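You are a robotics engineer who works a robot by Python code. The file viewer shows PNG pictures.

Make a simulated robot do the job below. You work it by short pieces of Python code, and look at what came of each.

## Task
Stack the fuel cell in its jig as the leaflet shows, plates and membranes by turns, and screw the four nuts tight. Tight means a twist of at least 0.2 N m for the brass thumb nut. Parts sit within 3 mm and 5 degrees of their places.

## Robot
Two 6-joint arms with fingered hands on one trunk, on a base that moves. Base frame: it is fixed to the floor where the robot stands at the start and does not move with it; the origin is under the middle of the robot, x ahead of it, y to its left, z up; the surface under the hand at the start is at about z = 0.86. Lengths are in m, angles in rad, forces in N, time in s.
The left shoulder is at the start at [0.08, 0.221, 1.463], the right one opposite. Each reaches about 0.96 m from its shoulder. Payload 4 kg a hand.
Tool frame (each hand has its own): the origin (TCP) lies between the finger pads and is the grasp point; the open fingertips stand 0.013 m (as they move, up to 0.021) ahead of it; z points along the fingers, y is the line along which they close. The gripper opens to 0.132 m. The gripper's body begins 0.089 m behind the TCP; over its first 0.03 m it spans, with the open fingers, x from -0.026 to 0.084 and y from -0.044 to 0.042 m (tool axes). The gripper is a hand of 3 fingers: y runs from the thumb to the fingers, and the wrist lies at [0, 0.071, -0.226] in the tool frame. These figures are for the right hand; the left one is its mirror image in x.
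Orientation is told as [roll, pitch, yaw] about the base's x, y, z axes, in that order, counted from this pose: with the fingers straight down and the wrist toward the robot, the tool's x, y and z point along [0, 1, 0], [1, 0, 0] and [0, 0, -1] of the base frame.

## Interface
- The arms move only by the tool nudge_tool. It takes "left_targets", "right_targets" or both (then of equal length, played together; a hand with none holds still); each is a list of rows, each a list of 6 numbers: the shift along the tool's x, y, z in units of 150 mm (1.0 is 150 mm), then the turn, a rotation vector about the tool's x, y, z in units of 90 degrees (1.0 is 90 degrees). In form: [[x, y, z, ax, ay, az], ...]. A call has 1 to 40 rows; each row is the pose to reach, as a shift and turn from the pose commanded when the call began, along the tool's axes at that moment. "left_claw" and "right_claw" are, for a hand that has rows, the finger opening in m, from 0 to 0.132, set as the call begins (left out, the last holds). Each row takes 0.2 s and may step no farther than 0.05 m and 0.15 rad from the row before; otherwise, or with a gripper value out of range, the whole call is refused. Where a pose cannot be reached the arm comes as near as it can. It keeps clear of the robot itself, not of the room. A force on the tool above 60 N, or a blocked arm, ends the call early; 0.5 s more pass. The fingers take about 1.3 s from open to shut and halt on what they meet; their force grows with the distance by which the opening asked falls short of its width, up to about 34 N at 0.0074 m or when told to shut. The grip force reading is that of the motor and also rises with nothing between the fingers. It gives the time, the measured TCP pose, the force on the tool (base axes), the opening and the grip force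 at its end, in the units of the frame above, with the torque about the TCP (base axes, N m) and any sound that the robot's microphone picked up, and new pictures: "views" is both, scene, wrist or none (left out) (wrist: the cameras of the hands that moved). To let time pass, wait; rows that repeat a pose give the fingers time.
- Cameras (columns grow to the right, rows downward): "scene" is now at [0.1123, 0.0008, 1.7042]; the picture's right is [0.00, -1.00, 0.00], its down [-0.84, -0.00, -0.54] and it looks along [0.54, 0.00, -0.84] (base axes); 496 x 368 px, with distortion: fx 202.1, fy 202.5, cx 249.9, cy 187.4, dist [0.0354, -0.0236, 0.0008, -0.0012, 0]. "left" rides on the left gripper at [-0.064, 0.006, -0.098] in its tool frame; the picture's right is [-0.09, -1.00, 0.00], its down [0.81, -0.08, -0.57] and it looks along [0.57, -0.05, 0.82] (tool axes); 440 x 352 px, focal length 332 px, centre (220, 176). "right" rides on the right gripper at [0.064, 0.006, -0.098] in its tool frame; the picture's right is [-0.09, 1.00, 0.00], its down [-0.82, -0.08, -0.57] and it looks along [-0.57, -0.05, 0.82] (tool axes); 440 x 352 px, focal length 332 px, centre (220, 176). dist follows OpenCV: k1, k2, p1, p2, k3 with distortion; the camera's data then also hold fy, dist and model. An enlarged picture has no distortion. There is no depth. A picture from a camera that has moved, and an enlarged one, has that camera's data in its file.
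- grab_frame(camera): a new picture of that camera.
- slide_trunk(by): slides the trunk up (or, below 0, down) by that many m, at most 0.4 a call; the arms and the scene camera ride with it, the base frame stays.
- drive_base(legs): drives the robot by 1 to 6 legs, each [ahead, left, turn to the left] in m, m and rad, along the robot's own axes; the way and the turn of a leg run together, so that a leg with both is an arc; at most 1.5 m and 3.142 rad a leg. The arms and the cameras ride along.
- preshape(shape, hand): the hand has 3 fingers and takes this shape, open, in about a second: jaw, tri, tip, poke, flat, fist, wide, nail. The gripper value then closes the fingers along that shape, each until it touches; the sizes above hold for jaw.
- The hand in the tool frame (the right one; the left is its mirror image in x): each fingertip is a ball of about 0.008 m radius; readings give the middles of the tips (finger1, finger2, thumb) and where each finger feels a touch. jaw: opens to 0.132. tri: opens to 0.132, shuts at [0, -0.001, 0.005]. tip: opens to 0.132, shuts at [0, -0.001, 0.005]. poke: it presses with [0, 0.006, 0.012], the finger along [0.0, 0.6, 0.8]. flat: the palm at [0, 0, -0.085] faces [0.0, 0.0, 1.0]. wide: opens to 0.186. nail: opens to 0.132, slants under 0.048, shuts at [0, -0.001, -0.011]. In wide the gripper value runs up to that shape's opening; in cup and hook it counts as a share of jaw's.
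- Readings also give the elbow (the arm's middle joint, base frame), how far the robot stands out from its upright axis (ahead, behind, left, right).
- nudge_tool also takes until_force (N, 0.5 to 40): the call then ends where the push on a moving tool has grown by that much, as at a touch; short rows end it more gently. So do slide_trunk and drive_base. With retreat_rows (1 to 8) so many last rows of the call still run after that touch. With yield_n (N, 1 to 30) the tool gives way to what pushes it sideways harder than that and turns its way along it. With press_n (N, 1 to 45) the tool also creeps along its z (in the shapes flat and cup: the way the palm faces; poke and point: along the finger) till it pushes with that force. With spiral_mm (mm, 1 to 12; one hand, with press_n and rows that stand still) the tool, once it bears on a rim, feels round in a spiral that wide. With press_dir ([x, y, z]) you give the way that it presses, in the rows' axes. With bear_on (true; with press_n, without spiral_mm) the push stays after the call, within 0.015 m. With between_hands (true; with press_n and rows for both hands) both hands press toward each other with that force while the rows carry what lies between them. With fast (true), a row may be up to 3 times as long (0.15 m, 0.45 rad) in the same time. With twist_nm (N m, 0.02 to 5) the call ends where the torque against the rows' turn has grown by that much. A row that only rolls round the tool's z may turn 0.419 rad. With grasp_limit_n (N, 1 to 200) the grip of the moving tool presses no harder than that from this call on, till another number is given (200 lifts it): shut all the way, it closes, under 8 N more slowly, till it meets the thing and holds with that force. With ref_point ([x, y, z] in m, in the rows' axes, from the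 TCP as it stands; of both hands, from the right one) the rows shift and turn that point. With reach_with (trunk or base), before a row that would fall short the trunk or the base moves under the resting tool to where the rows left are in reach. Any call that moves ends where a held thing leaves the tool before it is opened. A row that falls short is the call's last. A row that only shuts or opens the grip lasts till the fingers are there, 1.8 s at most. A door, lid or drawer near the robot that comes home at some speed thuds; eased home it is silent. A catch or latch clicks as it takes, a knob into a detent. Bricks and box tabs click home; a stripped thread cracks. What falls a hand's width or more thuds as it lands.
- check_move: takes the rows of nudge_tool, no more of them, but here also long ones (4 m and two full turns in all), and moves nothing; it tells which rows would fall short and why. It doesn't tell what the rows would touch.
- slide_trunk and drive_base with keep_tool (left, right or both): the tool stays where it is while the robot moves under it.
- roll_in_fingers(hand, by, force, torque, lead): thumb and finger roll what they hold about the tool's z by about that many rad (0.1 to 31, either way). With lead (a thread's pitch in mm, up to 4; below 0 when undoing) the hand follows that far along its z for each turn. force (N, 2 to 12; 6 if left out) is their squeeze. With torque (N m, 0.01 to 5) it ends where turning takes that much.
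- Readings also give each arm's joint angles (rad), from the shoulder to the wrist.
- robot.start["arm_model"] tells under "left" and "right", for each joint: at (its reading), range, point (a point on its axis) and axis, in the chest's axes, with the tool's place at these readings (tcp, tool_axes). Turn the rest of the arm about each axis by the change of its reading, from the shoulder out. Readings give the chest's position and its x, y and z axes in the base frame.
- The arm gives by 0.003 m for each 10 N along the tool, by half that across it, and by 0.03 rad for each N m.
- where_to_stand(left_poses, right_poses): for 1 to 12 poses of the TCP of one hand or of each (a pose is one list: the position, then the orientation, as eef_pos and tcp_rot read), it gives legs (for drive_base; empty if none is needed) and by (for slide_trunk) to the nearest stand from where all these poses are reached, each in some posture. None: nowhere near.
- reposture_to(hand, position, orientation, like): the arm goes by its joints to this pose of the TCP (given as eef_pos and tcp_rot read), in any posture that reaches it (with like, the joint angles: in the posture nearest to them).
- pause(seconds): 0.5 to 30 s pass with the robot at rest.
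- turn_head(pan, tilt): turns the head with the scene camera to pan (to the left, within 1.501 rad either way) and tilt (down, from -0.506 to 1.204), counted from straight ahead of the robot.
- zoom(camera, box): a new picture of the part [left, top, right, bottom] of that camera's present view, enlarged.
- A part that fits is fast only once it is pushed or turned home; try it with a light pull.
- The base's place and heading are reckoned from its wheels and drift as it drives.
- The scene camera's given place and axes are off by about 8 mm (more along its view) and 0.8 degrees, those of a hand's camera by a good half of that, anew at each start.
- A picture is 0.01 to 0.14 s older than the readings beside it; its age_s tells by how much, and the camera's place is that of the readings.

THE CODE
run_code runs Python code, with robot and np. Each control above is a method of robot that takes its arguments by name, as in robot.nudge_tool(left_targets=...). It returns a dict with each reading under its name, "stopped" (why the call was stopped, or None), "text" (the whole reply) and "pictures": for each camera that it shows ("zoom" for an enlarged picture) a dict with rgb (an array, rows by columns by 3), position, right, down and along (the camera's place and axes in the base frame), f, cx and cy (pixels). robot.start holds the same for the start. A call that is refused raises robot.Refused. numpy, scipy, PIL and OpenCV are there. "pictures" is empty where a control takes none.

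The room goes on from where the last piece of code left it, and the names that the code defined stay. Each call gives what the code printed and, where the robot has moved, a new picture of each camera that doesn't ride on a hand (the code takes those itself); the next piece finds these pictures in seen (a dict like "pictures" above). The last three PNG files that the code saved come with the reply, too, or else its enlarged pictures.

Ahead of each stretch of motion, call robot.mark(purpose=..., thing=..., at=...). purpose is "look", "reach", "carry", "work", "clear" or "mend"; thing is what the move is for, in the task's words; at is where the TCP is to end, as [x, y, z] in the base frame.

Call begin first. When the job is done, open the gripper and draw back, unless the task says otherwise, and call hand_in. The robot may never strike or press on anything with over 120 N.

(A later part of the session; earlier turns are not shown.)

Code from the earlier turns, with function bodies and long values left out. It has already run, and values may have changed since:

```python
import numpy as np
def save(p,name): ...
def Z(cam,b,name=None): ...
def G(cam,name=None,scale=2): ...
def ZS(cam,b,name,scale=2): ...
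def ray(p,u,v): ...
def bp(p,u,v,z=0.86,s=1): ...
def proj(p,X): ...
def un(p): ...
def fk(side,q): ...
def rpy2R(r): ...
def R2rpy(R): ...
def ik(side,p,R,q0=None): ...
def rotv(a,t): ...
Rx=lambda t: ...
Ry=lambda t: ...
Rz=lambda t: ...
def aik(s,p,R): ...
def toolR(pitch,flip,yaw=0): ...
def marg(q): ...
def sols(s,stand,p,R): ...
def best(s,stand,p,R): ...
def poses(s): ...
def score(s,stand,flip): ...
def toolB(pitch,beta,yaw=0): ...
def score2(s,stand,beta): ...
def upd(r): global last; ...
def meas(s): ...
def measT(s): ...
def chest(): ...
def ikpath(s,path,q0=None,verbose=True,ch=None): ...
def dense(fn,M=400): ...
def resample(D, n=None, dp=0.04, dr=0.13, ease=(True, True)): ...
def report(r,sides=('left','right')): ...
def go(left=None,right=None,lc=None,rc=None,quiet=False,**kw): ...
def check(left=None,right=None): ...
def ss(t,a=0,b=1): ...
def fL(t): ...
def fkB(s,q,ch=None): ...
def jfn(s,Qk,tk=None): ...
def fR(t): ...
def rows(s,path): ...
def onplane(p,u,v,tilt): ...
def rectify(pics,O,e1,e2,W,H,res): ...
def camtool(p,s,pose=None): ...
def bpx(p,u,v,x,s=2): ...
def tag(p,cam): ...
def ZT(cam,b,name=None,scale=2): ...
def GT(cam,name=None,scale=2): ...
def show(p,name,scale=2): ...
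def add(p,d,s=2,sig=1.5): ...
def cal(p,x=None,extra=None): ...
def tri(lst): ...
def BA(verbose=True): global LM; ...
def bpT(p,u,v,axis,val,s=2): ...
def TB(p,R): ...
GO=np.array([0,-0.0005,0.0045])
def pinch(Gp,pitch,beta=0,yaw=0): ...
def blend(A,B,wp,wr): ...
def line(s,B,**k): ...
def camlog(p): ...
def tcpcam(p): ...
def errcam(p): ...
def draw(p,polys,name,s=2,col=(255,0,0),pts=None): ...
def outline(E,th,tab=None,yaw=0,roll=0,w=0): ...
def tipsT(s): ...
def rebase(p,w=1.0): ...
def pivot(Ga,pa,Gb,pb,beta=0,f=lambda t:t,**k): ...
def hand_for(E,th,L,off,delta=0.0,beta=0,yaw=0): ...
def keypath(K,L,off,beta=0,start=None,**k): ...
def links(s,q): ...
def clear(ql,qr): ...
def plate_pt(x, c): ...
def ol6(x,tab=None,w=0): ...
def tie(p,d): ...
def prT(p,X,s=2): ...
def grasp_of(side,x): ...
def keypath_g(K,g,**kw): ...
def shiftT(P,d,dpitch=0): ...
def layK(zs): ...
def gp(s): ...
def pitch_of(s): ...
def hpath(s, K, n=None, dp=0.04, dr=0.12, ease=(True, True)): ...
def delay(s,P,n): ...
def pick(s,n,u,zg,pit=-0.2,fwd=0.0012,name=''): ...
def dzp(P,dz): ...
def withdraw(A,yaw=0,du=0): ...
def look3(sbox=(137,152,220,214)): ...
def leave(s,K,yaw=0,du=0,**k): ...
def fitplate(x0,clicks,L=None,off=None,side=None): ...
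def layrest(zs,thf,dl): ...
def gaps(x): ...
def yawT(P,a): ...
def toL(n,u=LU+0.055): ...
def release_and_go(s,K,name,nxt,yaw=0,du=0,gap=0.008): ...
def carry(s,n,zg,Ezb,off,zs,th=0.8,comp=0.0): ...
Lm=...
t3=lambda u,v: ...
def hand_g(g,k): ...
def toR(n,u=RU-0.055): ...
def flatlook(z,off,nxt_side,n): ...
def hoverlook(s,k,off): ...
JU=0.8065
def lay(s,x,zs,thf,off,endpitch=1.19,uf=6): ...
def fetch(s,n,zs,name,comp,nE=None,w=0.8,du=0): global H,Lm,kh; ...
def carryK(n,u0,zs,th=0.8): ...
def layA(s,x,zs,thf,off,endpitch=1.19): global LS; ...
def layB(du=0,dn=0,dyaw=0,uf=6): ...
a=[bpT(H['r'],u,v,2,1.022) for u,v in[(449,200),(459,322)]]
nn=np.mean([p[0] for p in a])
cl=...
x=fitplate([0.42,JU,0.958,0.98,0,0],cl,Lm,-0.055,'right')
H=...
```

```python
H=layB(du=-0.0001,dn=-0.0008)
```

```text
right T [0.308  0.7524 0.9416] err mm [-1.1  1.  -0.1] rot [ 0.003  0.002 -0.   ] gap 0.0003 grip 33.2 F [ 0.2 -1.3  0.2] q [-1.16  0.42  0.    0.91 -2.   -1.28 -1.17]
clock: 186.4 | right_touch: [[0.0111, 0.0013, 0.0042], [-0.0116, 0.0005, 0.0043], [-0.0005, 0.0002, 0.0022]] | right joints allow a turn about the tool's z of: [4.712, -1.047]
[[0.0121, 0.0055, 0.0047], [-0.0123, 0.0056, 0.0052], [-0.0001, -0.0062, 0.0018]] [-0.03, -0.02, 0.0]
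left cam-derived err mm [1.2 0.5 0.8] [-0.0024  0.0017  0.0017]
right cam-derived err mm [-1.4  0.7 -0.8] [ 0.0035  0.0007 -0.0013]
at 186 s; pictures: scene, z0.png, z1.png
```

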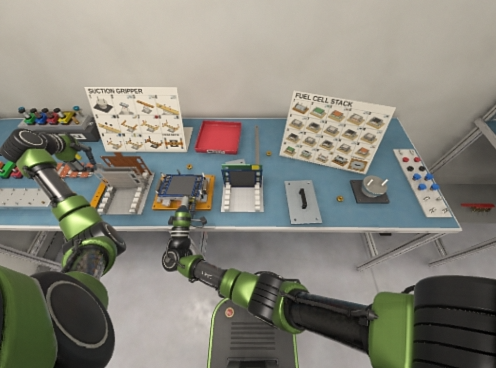

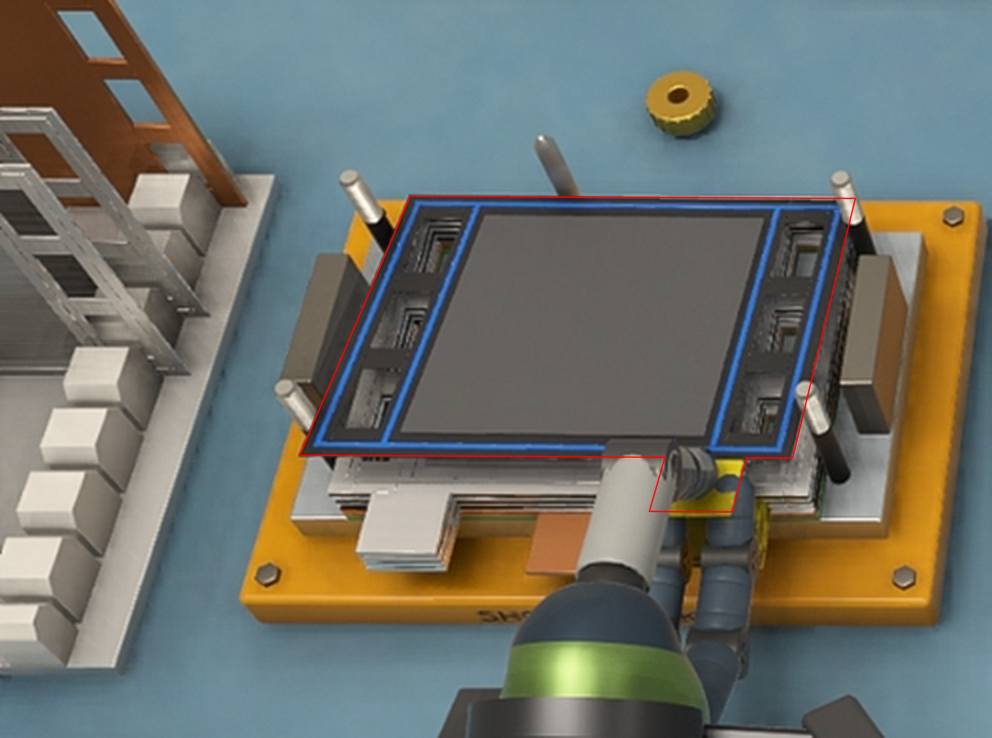

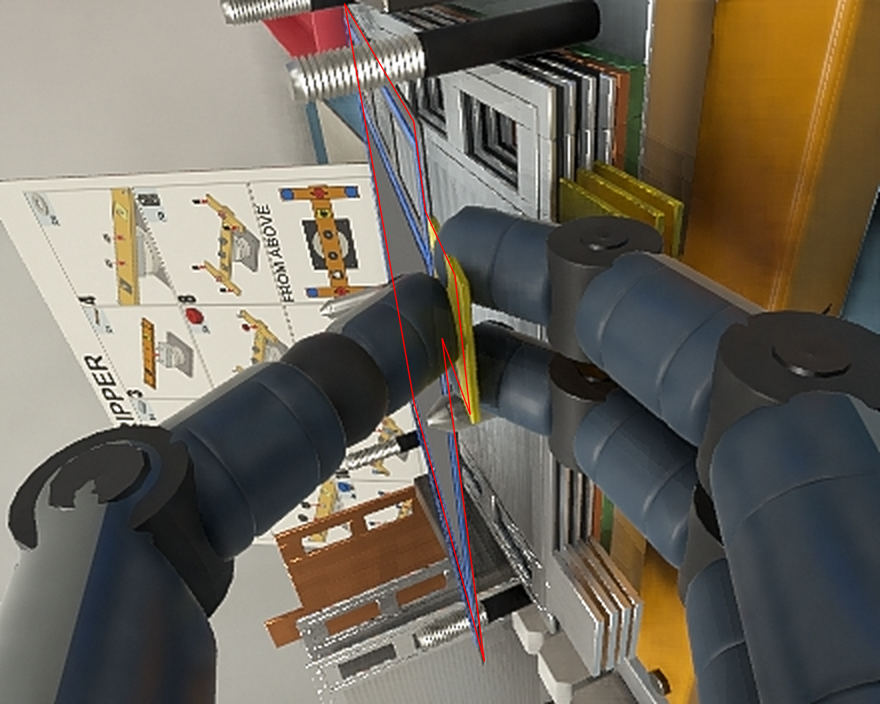

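```python
if release_and_go('right',toR(0.4165),'fourth membrane','fifth membrane'):
    H=flatlook(0.9147,-0.055,'left',0.4035)
```

```text
right rows 17 min margins [0.66 1.2  9.   0.52 0.86 0.61 0.22] max step [0.12 0.1  0.   0.23 0.2  0.06 0.22] end [-0.44  0.42  0.    1.79 -0.34 -1.39 -2.78]
every row is in reach
right fingertips at the last pose, as now bent (base frame): [[0.629, -0.014, 1.036], [0.648, 0.001, 1.036], [0.646, -0.015, 1.041]]
right T [0.3081 0.7526 0.9416] err mm [-1.1  1.2 -0.1] rot [ 0.003  0.003 -0.   ] gap 0.0068 grip 0.0 F [-0.6 -0.3  0.5] q [-1.16  0.42  0.    0.91 -2.   -1.27 -1.17]
clock: 187.7 | left_mean force: [0.43, 0.1, 0.06] | right_mean force: [-0.55, -0.26, -0.05] | right joints allow a turn about the tool's z of: [4.712, -1.047]
right T [0.4123 0.4917 1.0416] err mm [-1.8  0.7 -1.8] rot [ 0.    -0.001  0.001] gap 0.0074 grip 0.0 F [-0.1  0.6  1. ] q [-0.45  0.41  0.    1.81 -0.35 -1.41 -2.77]
clock: 191.6 | right joints allow a turn about the tool's z of: [1.222, -0.175]
left cam-derived err mm [1.1 0.6 0.5] [-0.0025  0.0017  0.0018]
right cam-derived err mm [-2.8  0.4 -1.4] [-0.0018  0.0005 -0.0009]
at 192 s; pictures: scene, z0.png, z1.png, z2.png
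```

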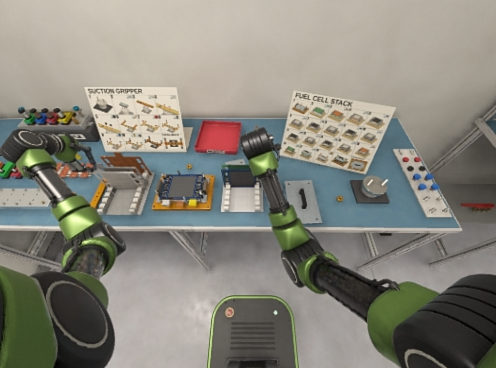

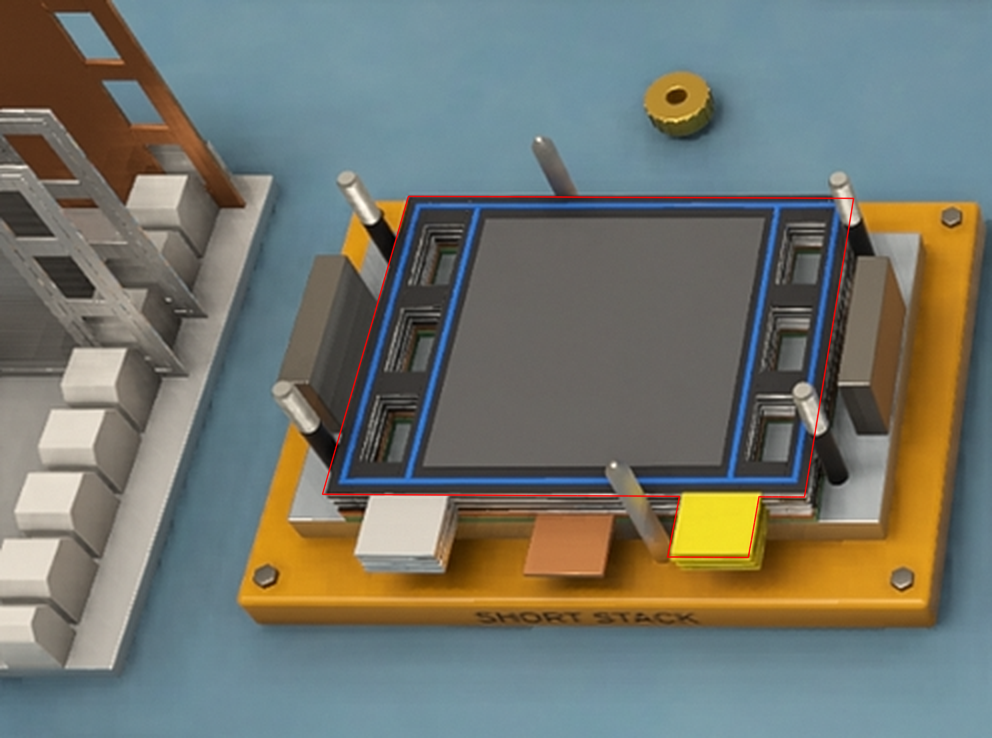

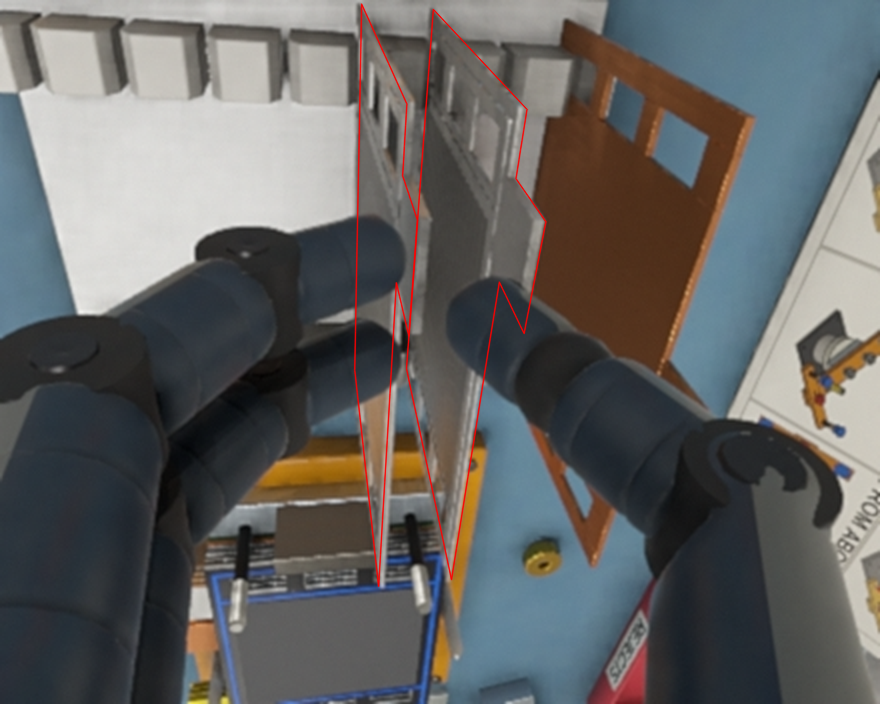

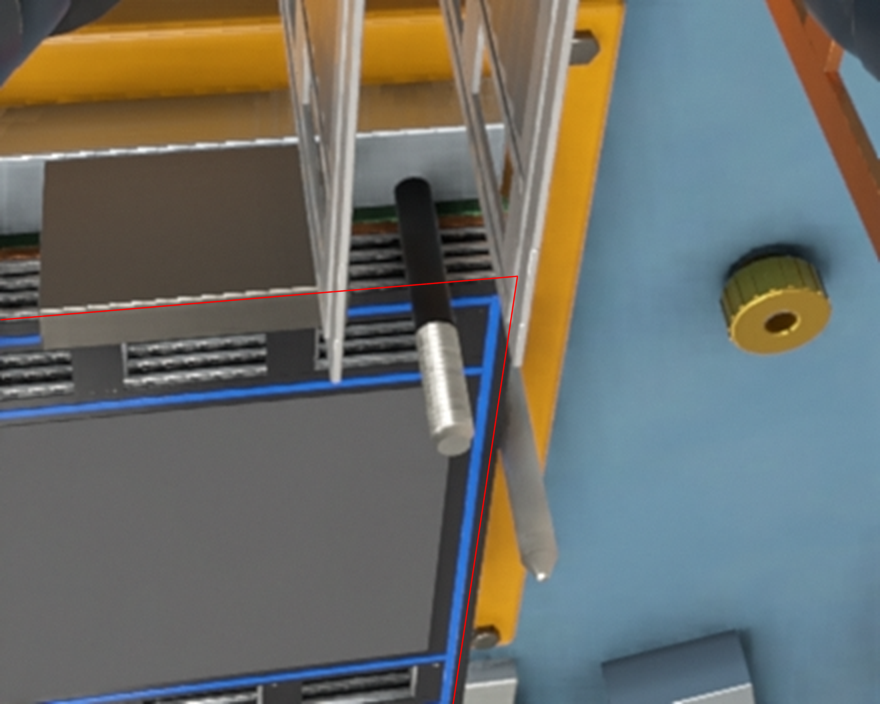

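```python
a=bpT(H['l'],427,222,2,1.021);print(a);assert abs(a[0]-0.405)<0.002
fetch('left',a[0]-0.0003,0.9159,'fifth steel plate',0.04,nE=0.4025,w=1.0)
```

```text
[0.4056 1.135  1.021 ]
left T [0.4034 1.1205 1.0135] err mm [ 0.2 -1.  -0.4] rot [-0.003 -0.     0.001] gap 0.0076 grip 0.0 F [-0.6  1.   0. ] q [ 0.75  0.64  0.    1.34  0.57 -1.31  2.43]
clock: 193.2 | left_touch: [-, -, [0.0001, -0.0276, -0.0033]] | left joints allow a turn about the tool's z of: [1.571, -0.524]
left cam-derived err mm [ 0.  -0.2  0.7] [-0.0023  0.0003  0.0028]
left T [0.4033 1.1212 1.0129] err mm [-0.7 -0.3 -1. ] rot [-0.003  0.006 -0.001] gap 0.0 grip 33.6 F [-1.3 -0.5 -0.1] q [ 0.75  0.64  0.    1.33  0.57 -1.31  2.43]
clock: 194.6 | left_touch: [[-0.0119, 0.0013, 0.0045], [0.0116, 0.002, 0.0063], [0.0002, -0.0009, 0.0028]] | left joints allow a turn about the tool's z of: [1.571, -0.524]
[[-0.0119, 0.0066, 0.0041], [0.0123, 0.0067, 0.0045], [0.0005, -0.0078, 0.0034]]
left rows 17 min margins [1.02 0.91 9.   0.24 1.92 0.5  0.45] max step [0.07 0.11 0.   0.14 0.08 0.12 0.07] end [ 0.58 -0.24  0.    2.26  0.95 -0.78  2.34]
arm clearance 0.3920067808344456
every row is in reach
left fingertips at the last pose, as now bent (base frame): [[0.87, 0.314, 1.035], [0.851, 0.299, 1.034], [0.866, 0.3, 1.045]]
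left T [0.306  0.8609 1.0432] err mm [-0.2 -0.8  0.2] rot [0.002 0.002 0.005] gap 0.0 grip 34.6 F [-0.1  0.6 -1. ] q [ 0.58 -0.25  0.    2.27  0.94 -0.79  2.35]
clock: 199.0 | left_touch: [[-0.0106, 0.0023, 0.0038], [0.0122, 0.002, 0.0048], [-0.0002, -0.0006, 0.0037]] | left joints allow a turn about the tool's z of: [1.745, -0.349]
[[-0.0119, 0.0066, 0.0041], [0.0123, 0.0067, 0.0045], [-0.0006, -0.0057, 0.0021]] [0.06, 0.01, -0.03]
left cam-derived err mm [ 0.6 -0.7  0.6] [0.0023 0.0019 0.0045]
right cam-derived err mm [-2.9  0.3 -1.6] [-0.0015 -0.0014 -0.0016]
scene {'rBL': (392, 272), 'rBR': (885, 273), 'rFL': (328, 482), 'rFR': (849, 485), 'pB': (585, 233), 'pF': (661, 558)}
own {'rBL': (507, -8), 'rBR': (455, 393), 'rFL': (287, 12), 'rFR': (308, 483), 'pB': (507, 152), 'pF': (231, 385)}
other {'rBL': (237, 915), 'rBR': (187, 467), 'rFL': (642, 974), 'rFR': (731, 519), 'pB': (116, 732), 'pF': (829, 684)}
at 199 s; pictures: scene, z0.png, z1.png, z2.png
```

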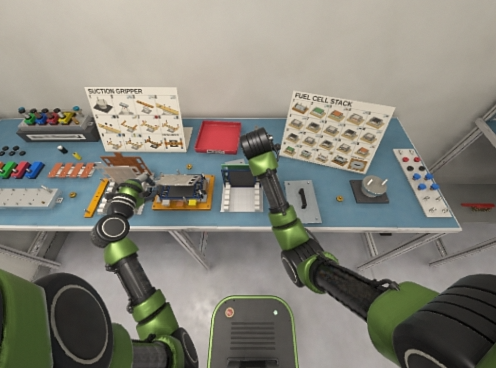

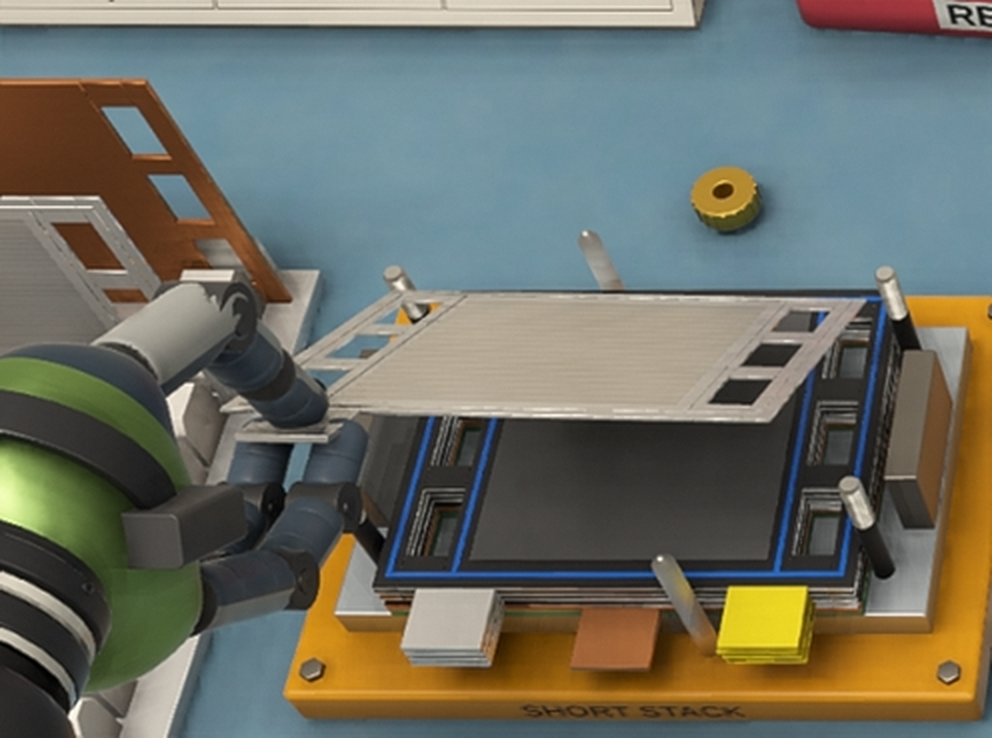

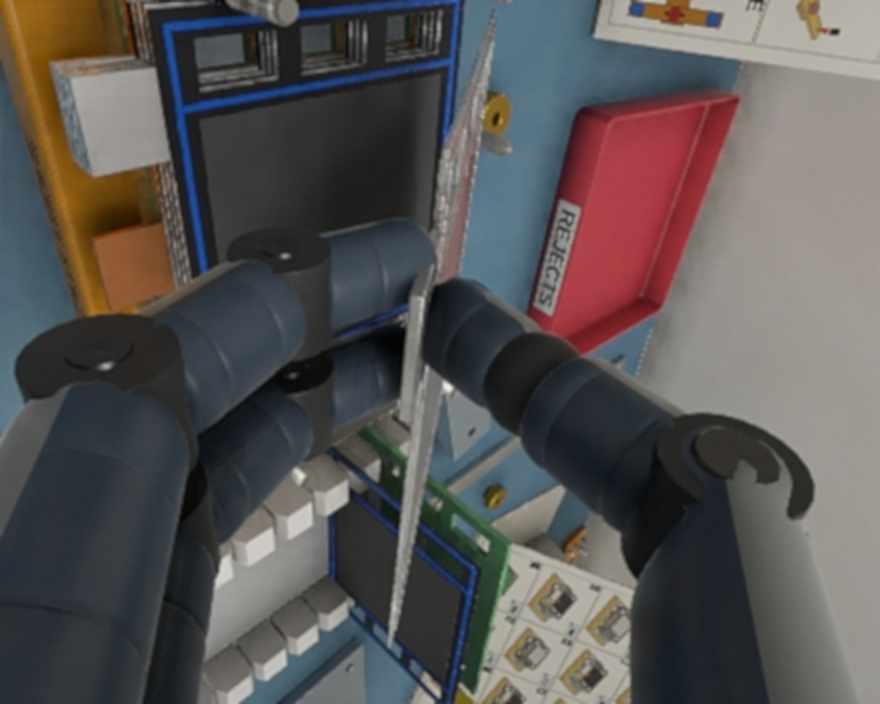

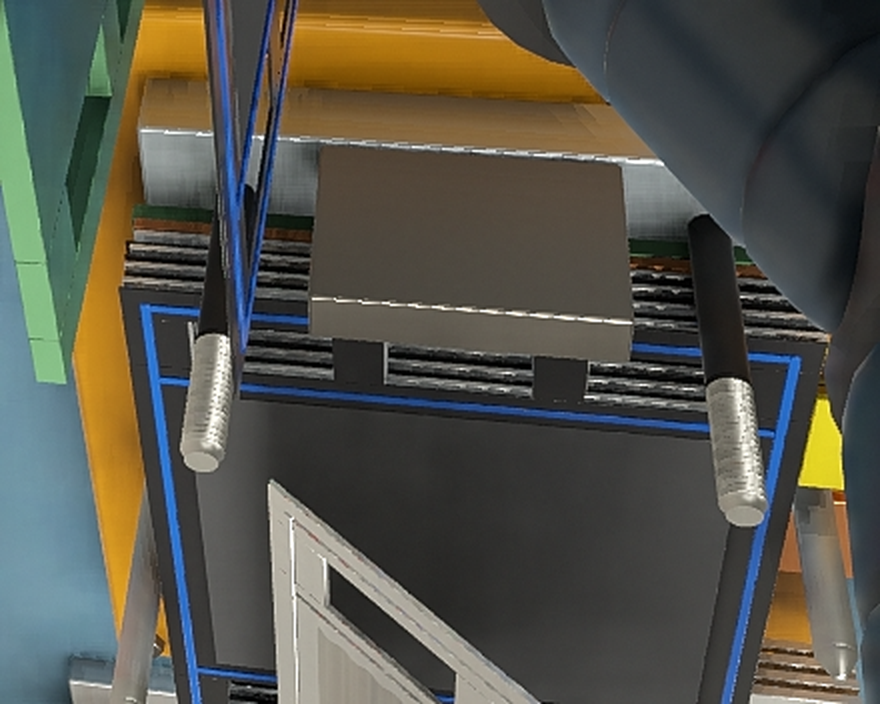

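```python
tie(H['s'],dict(rBR=(886,274),rFR=(850,485),rBL=(393,273),pB=(587,235),pF=(662,559)))
tie(H['o'],dict(rBR=(202,461),rFR=(744,516),pF=(843,679)))
tie(H['l'],dict(rFL=(286,12),pB=(510,149)))
cl=[(H['s'],(0,-.085,0),(866,300)),(H['s'],(0,.085,0),(392,291)),(H['s'],(0,-.085,.13),(769,421)),(H['s'],(0,.085,.13),(221,409)),(H['s'],(0,.041,.154),(327,440)),(H['s'],(0,.069,.154),(236,437)),(H['l'],(0,.085,0),(495,12)),(H['l'],(0,-.085,.13),(389,646)),(H['o'],(0,-.085,0),(271,480))]
x=fitplate([0.42,JU,0.955,0.92,0,0],cl,Lm,0.055,'left'); print(x)
import inspect
```

```text
scene landmark offsets [[1.2, 1.2], [1.0, 0.2], [0.9, 0.6], [1.6, 1.7], [1.4, 1.5]]
right landmark offsets [[14.7, -5.6], [12.7, -2.7], [13.6, -4.6]]
left landmark offsets [[-0.8, -0.3], [2.5, -2.9]]
fit E [0.4224 0.8067 0.9543] th,yaw,roll [ 0.9226 -0.0072  0.023 ] res [ 1.4  1.8  2.4 -0.2  1.6  1.2 -0.9  0.5  1.5 -0.8 -1.1  0.  -0.1 -2.3  0.6 -0.6 -0.2  1.4]
 side offsets mm: rear edge 0.2, front edge -0.8
 grip [-0.0008  0.0559  0.1411] rel rot (plate axes) [-0.049  0.122  0.025]
[ 0.4224  0.8067  0.9543  0.9226 -0.0072  0.023 ]
at 199 s; pictures: none, as the robot has not moved
```

```python
H=layA('left',x,0.9159,1.39,0.055)
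```

```text
left rows 15 min margins [1.23 0.84 9.   0.32 0.69 1.21 0.67] max step [0.01 0.02 0.   0.06 0.15 0.05 0.15] end [ 0.63 -0.31  0.    1.75  2.18 -0.8   1.07]
every row is in reach
left fingertips at the last pose, as now bent (base frame): [[0.875, 0.31, 0.934], [0.856, 0.295, 0.933], [0.867, 0.301, 0.946]]
left T [0.323  0.8641 0.984 ] err mm [0.1 1.4 0. ] rot [-0.001  0.001 -0.001] gap 0.0 grip 34.4 F [-0.5  0.4 -0.1] q [ 0.58 -0.28  0.    2.03  1.44 -0.62  1.82]
clock: 201.0 | left_touch: [[-0.0109, 0.0016, 0.0026], [0.0119, 0.0021, 0.0042], [0.0006, -0.0005, 0.0037]] | left joints allow a turn about the tool's z of: [5.411, -0.349]
left cam-derived err mm [-0.6  0.3 -1.7] [-0.0002  0.0026  0.0018]
right cam-derived err mm [-2.8  0.2 -1.7] [-0.0014 -0.0012 -0.0016]
[(898.0, 270.4), (452.6, 268.7), (307.4, 436.3), (355.1, 436.5), (325.0, 472.8), (410.7, 473.2), (438.7, 436.9), (815.5, 438.6), (898.0, 270.4)]
{'rBL': (392.7, 248.9), 'rBR': (884.7, 249.2), 'rFL': (329.0, 458.4), 'rFR': (848.9, 460.9), 'pB': (585.7, 209.8), 'pF': (660.8, 533.5)}
at 201 s; pictures: scene, z0.png, z1.png, z2.png
```

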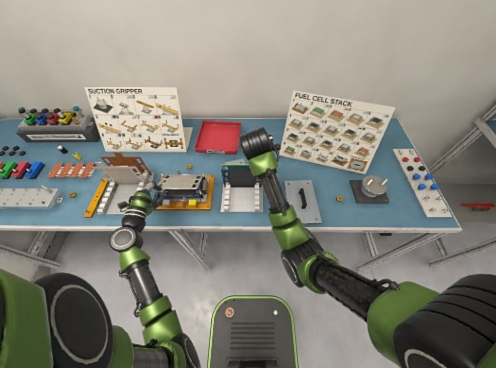

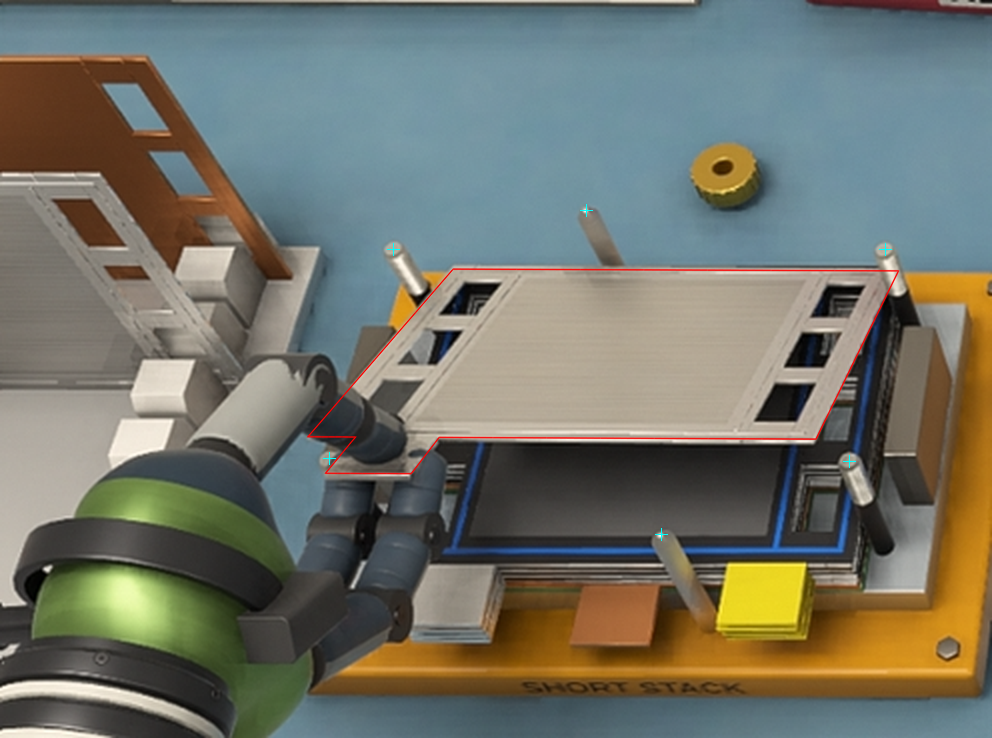

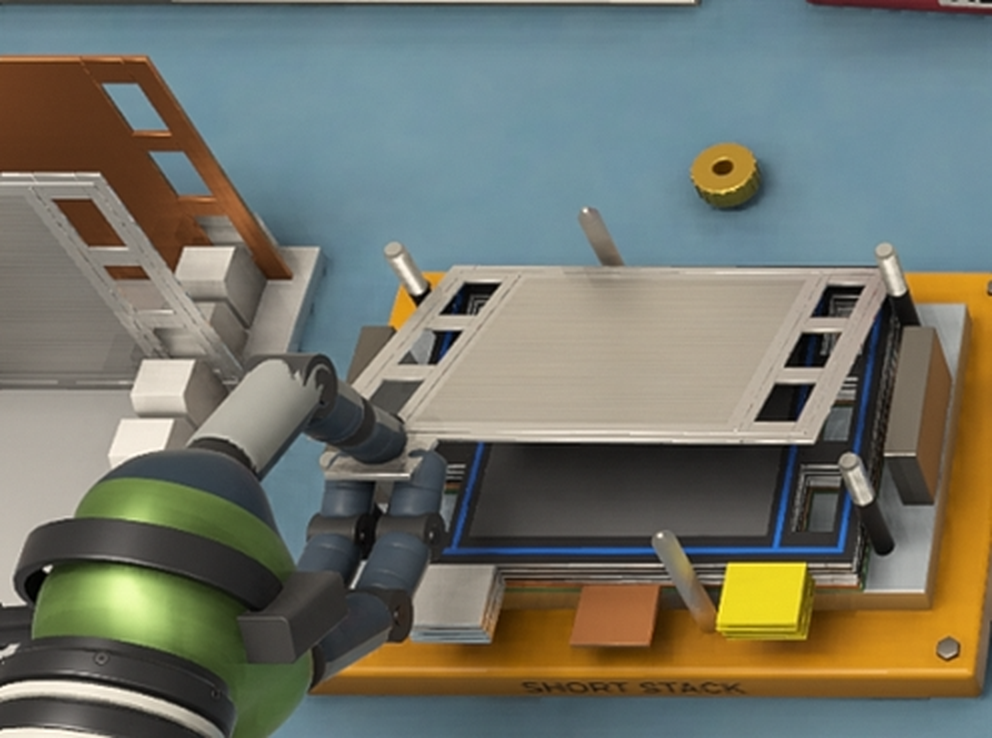

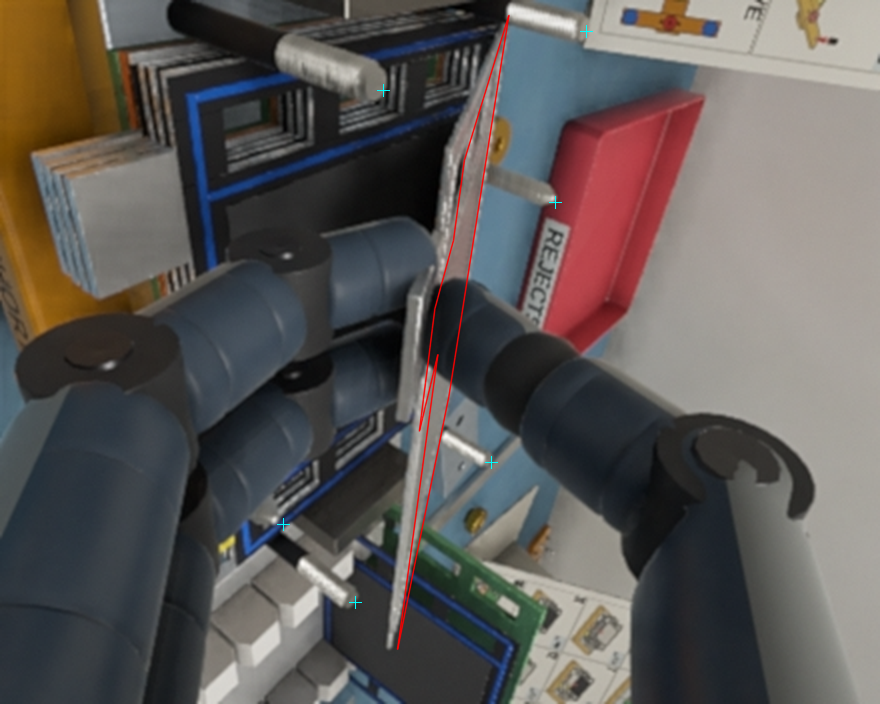

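```python
from PIL import Image
im=Image.open('z1.png');print(im.size)
def crop(name,box,out,k=5):
    im=Image.open(name).crop(box);im=im.resize((im.width*k,im.height*k),Image.BICUBIC)
    from PIL import ImageDraw
    d=ImageDraw.Draw(im)
    for x_ in range((box[0]//20+1)*20,box[2],20):
        d.line([((x_-box[0])*k,0),((x_-box[0])*k,8)],fill=(255,0,0));d.text(((x_-box[0])*k+2,8),str(x_),fill=(255,0,0))
    for y_ in range((box[1]//20+1)*20,box[3],20):
        d.line([(0,(y_-box[1])*k),(8,(y_-box[1])*k)],fill=(255,0,0));d.text((10,(y_-box[1])*k-4),str(y_),fill=(255,0,0))
    im.save(out)
crop('z0.png',(740,230,930,490),'c0.png',4);crop('z0.png',(290,230,490,490),'c1.png',4)
```

```text
(992, 738)
at 201 s; pictures: c0.png, c1.png
```

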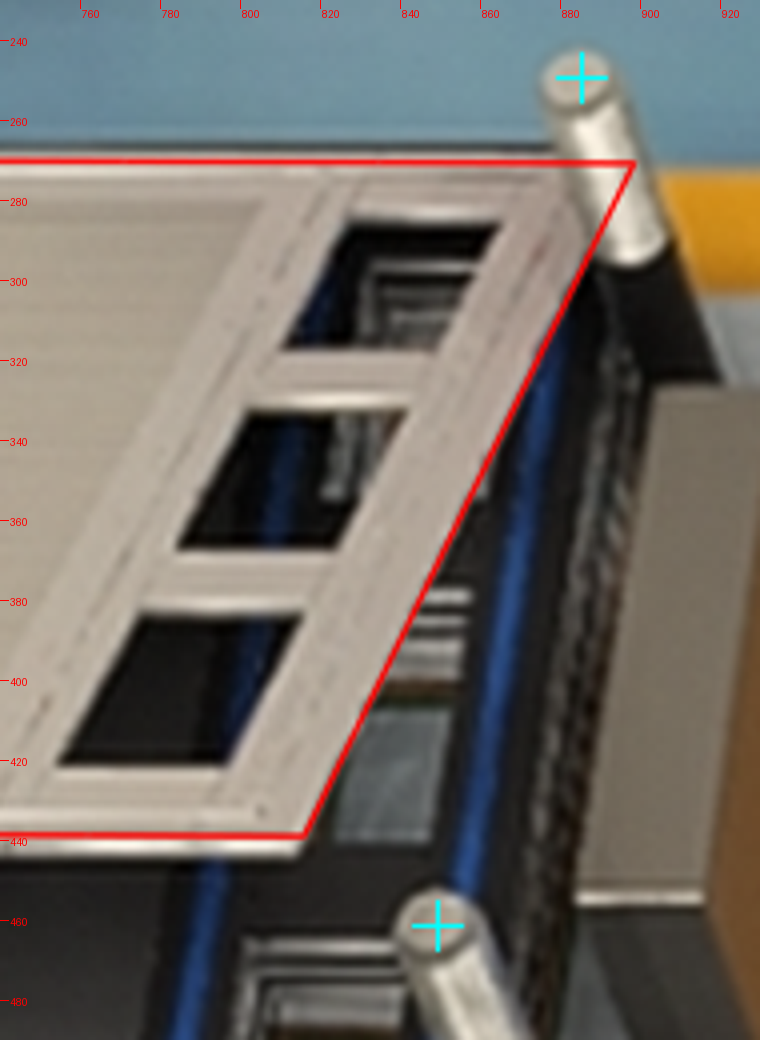

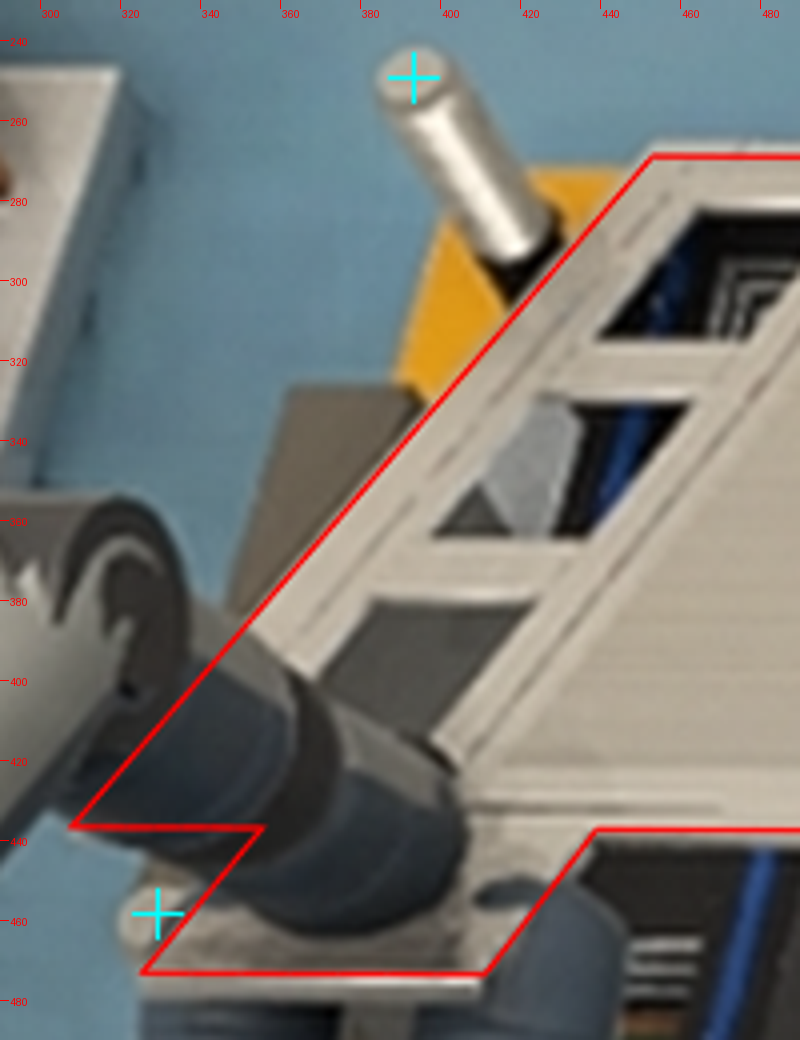

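```python
H=layB(0.0,0.0)
```

```text
left T [0.3101 0.8614 0.9423] err mm [ 0.8 -1.2  0.6] rot [-0.    -0.002  0.002] gap 0.0 grip 33.9 F [-0.   0.1  0.2] q [ 0.64 -0.32  0.    1.76  2.17 -0.79  1.08]
clock: 203.3 | left_touch: [[-0.0114, 0.0009, 0.0029], [0.0122, 0.0017, 0.0042], [0.0009, -0.0009, 0.0038]] | left joints allow a turn about the tool's z of: [5.061, -0.698]
[[-0.0119, 0.0066, 0.0041], [0.0123, 0.0067, 0.0045], [-0.0006, -0.0057, 0.0021]] [-0.06, -0.05, -0.01]
left cam-derived err mm [ 0.9  0.7 -0.7] [-0.0005 -0.0007  0.0041]
right cam-derived err mm [-2.9  0.2 -1.5] [-0.0012 -0.0014 -0.0016]
at 203 s; pictures: scene, z0.png, z1.png
```

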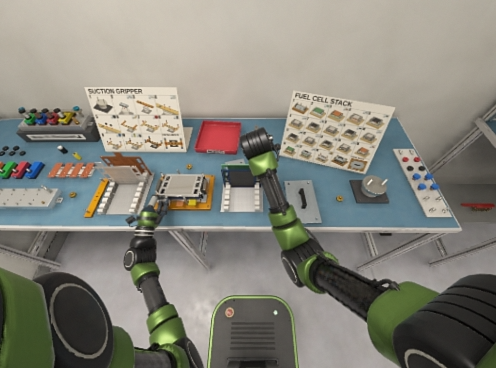

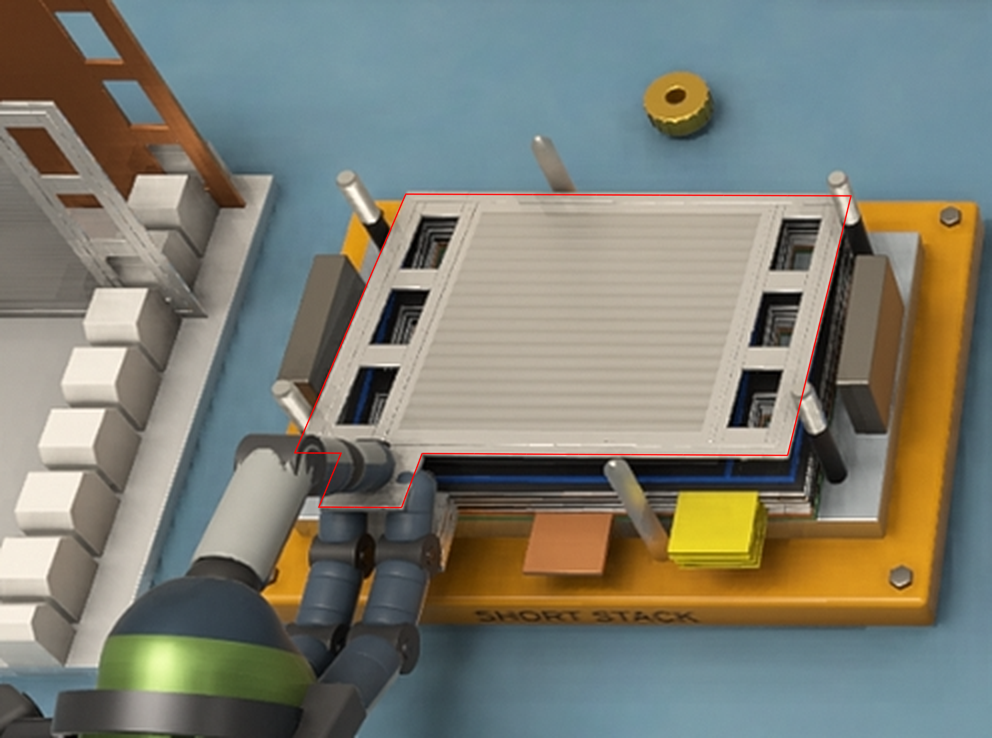

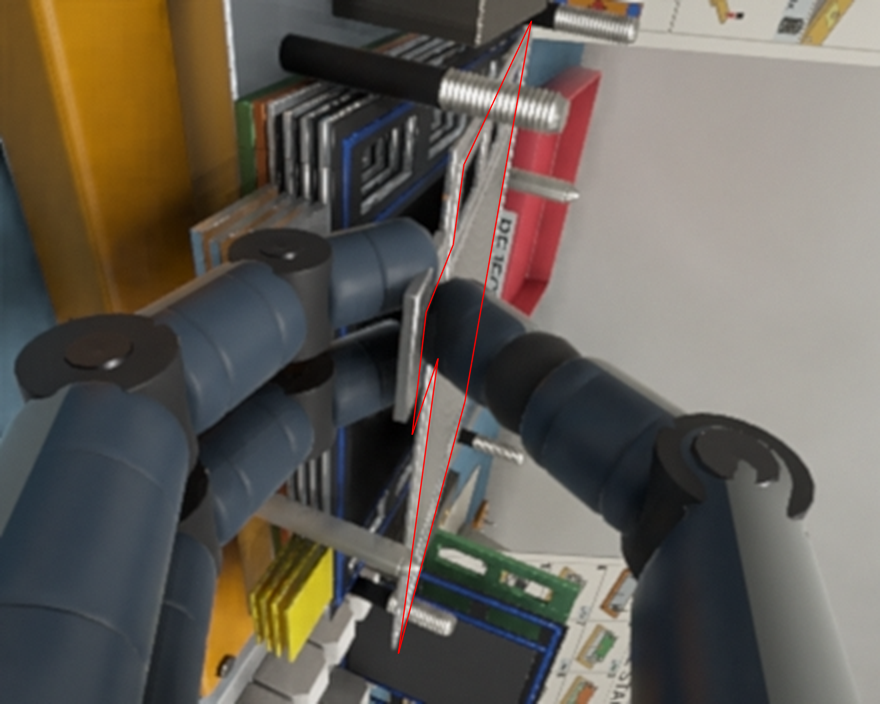

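```python
if release_and_go('left',toL(0.4315),'steel plate 5','steel plate 6'):
    H=flatlook(0.9169,0.055,'right',0.4165)
```

```text
left rows 17 min margins [0.86 0.78 9.   0.48 0.69 0.7  0.51] max step [0.1  0.15 0.   0.2  0.22 0.09 0.25] end [ 0.72  0.73  0.    1.24  0.56 -1.29  2.45]
every row is in reach
left fingertips at the last pose, as now bent (base frame): [[1.146, 0.386, 1.037], [1.127, 0.372, 1.036], [1.144, 0.37, 1.041]]
left T [0.3102 0.8612 0.9422] err mm [ 0.9 -1.4  0.5] rot [-0.001  0.     0.002] gap 0.0058 grip 0.0 F [0.3 0.  0.6] q [ 0.64 -0.32  0.    1.77  2.17 -0.79  1.08]
clock: 204.4 | left_mean force: [-0.19, 0.2, -0.27] | right_mean force: [0.01, -0.18, 0.22] | left joints allow a turn about the tool's z of: [5.061, -0.698]
left T [0.4291 1.121  1.0438] err mm [ 0.  -0.5  1.4] rot [-0.001 -0.001  0.002] gap 0.0096 grip 0.0 F [0.5 0.1 1. ] q [ 0.72  0.71  0.    1.29  0.56 -1.32  2.46]
clock: 208.3 | left joints allow a turn about the tool's z of: [1.571, -0.349]
left cam-derived err mm [-0.8 -0.1  0.5] [-0.0012 -0.0019  0.0004]
right cam-derived err mm [ 0.   0.5 -1. ] [ 0.0002 -0.0023 -0.0012]
at 208 s; pictures: scene, z0.png, z1.png, z2.png
```

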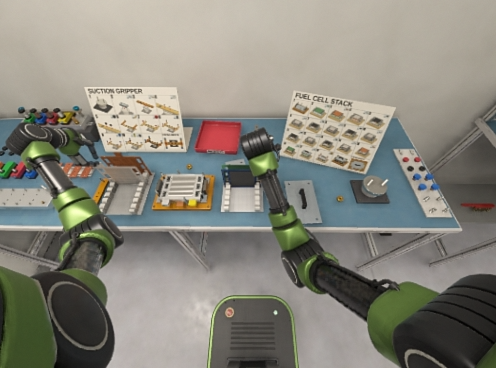

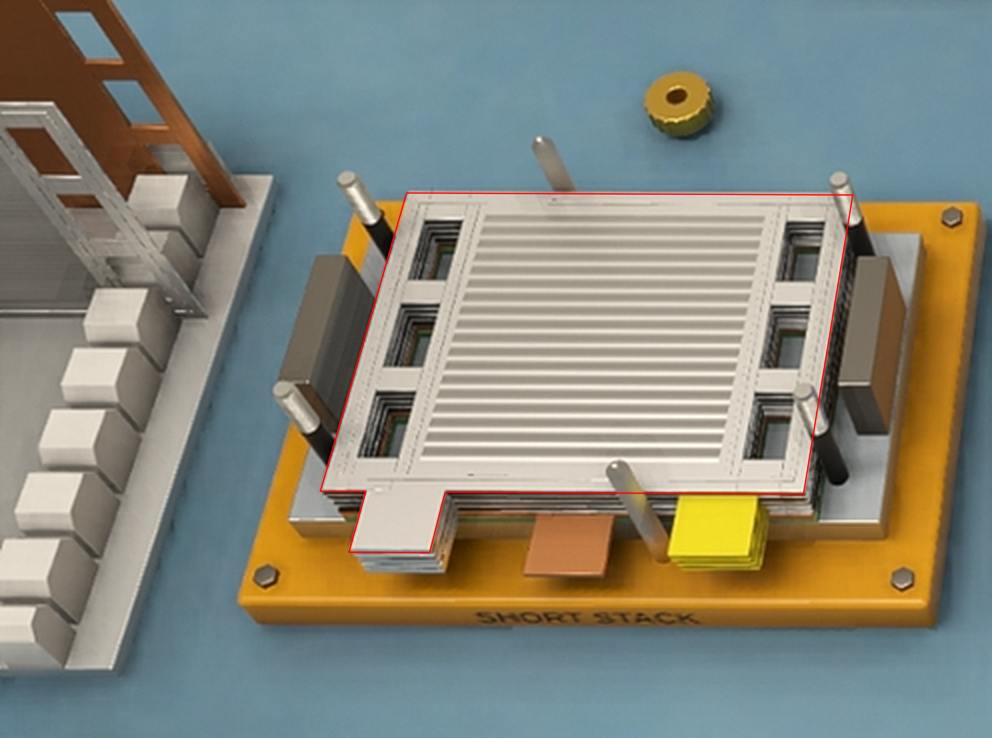

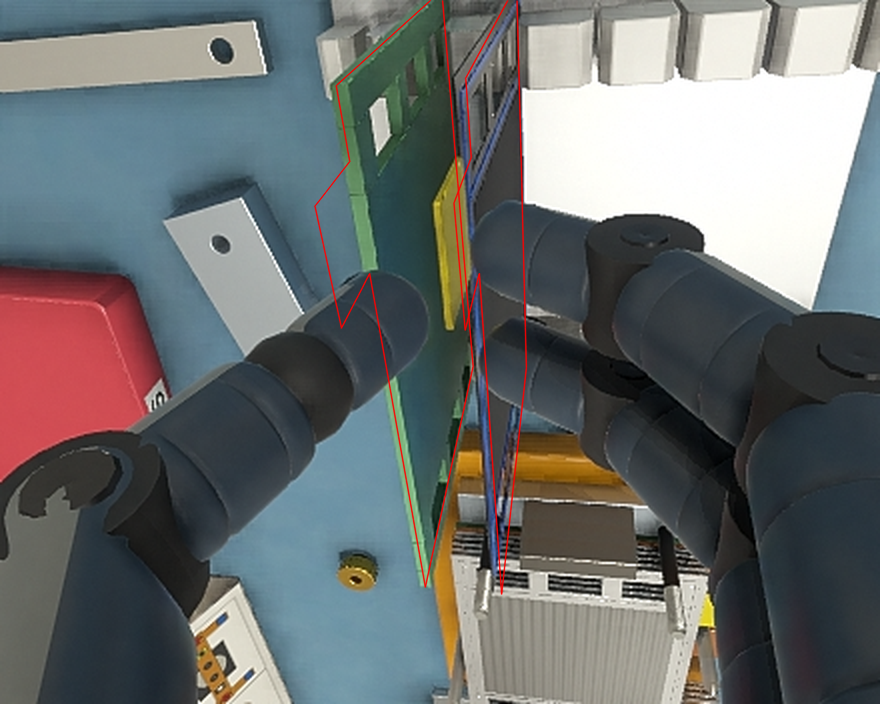

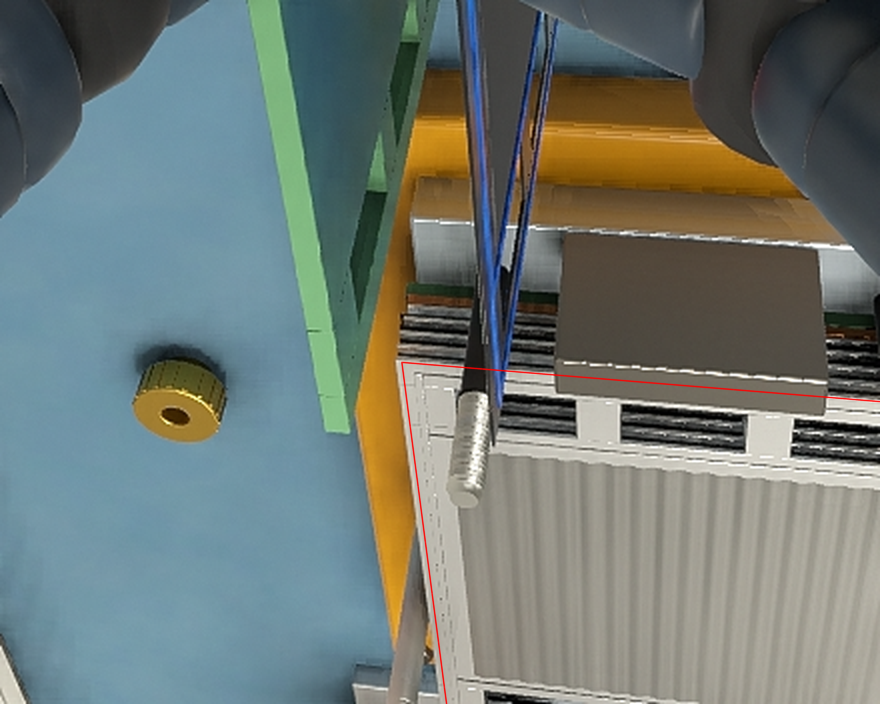

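```python
for uv in [(437,205),(450,329)]: print(bpT(H['r'],*uv,2,1.022))
for uv in [(460,90),(499,590)]: print(bpT(H['r'],*uv,2,0.998))
for uv in [(341,84),(425,584)]: print('green',bpT(H['r'],*uv,2,0.998))
```

```text
[0.4196 0.4774 1.022 ]
[0.4196 0.5049 1.022 ]
[0.4177 0.4633 0.998 ]
[0.4172 0.6291 0.998 ]
green [0.4423 0.4608 0.998 ]
green [0.4433 0.6295 0.998 ]
at 208 s; pictures: none, as the robot has not moved
```

```python
print(GO, gp('right'),gp('left'))
```

```text
[ 0.     -0.0005  0.0045] [0.4153 0.491  1.039 ] [0.4303 1.1215 1.038 ]
at 208 s; pictures: none, as the robot has not moved
```

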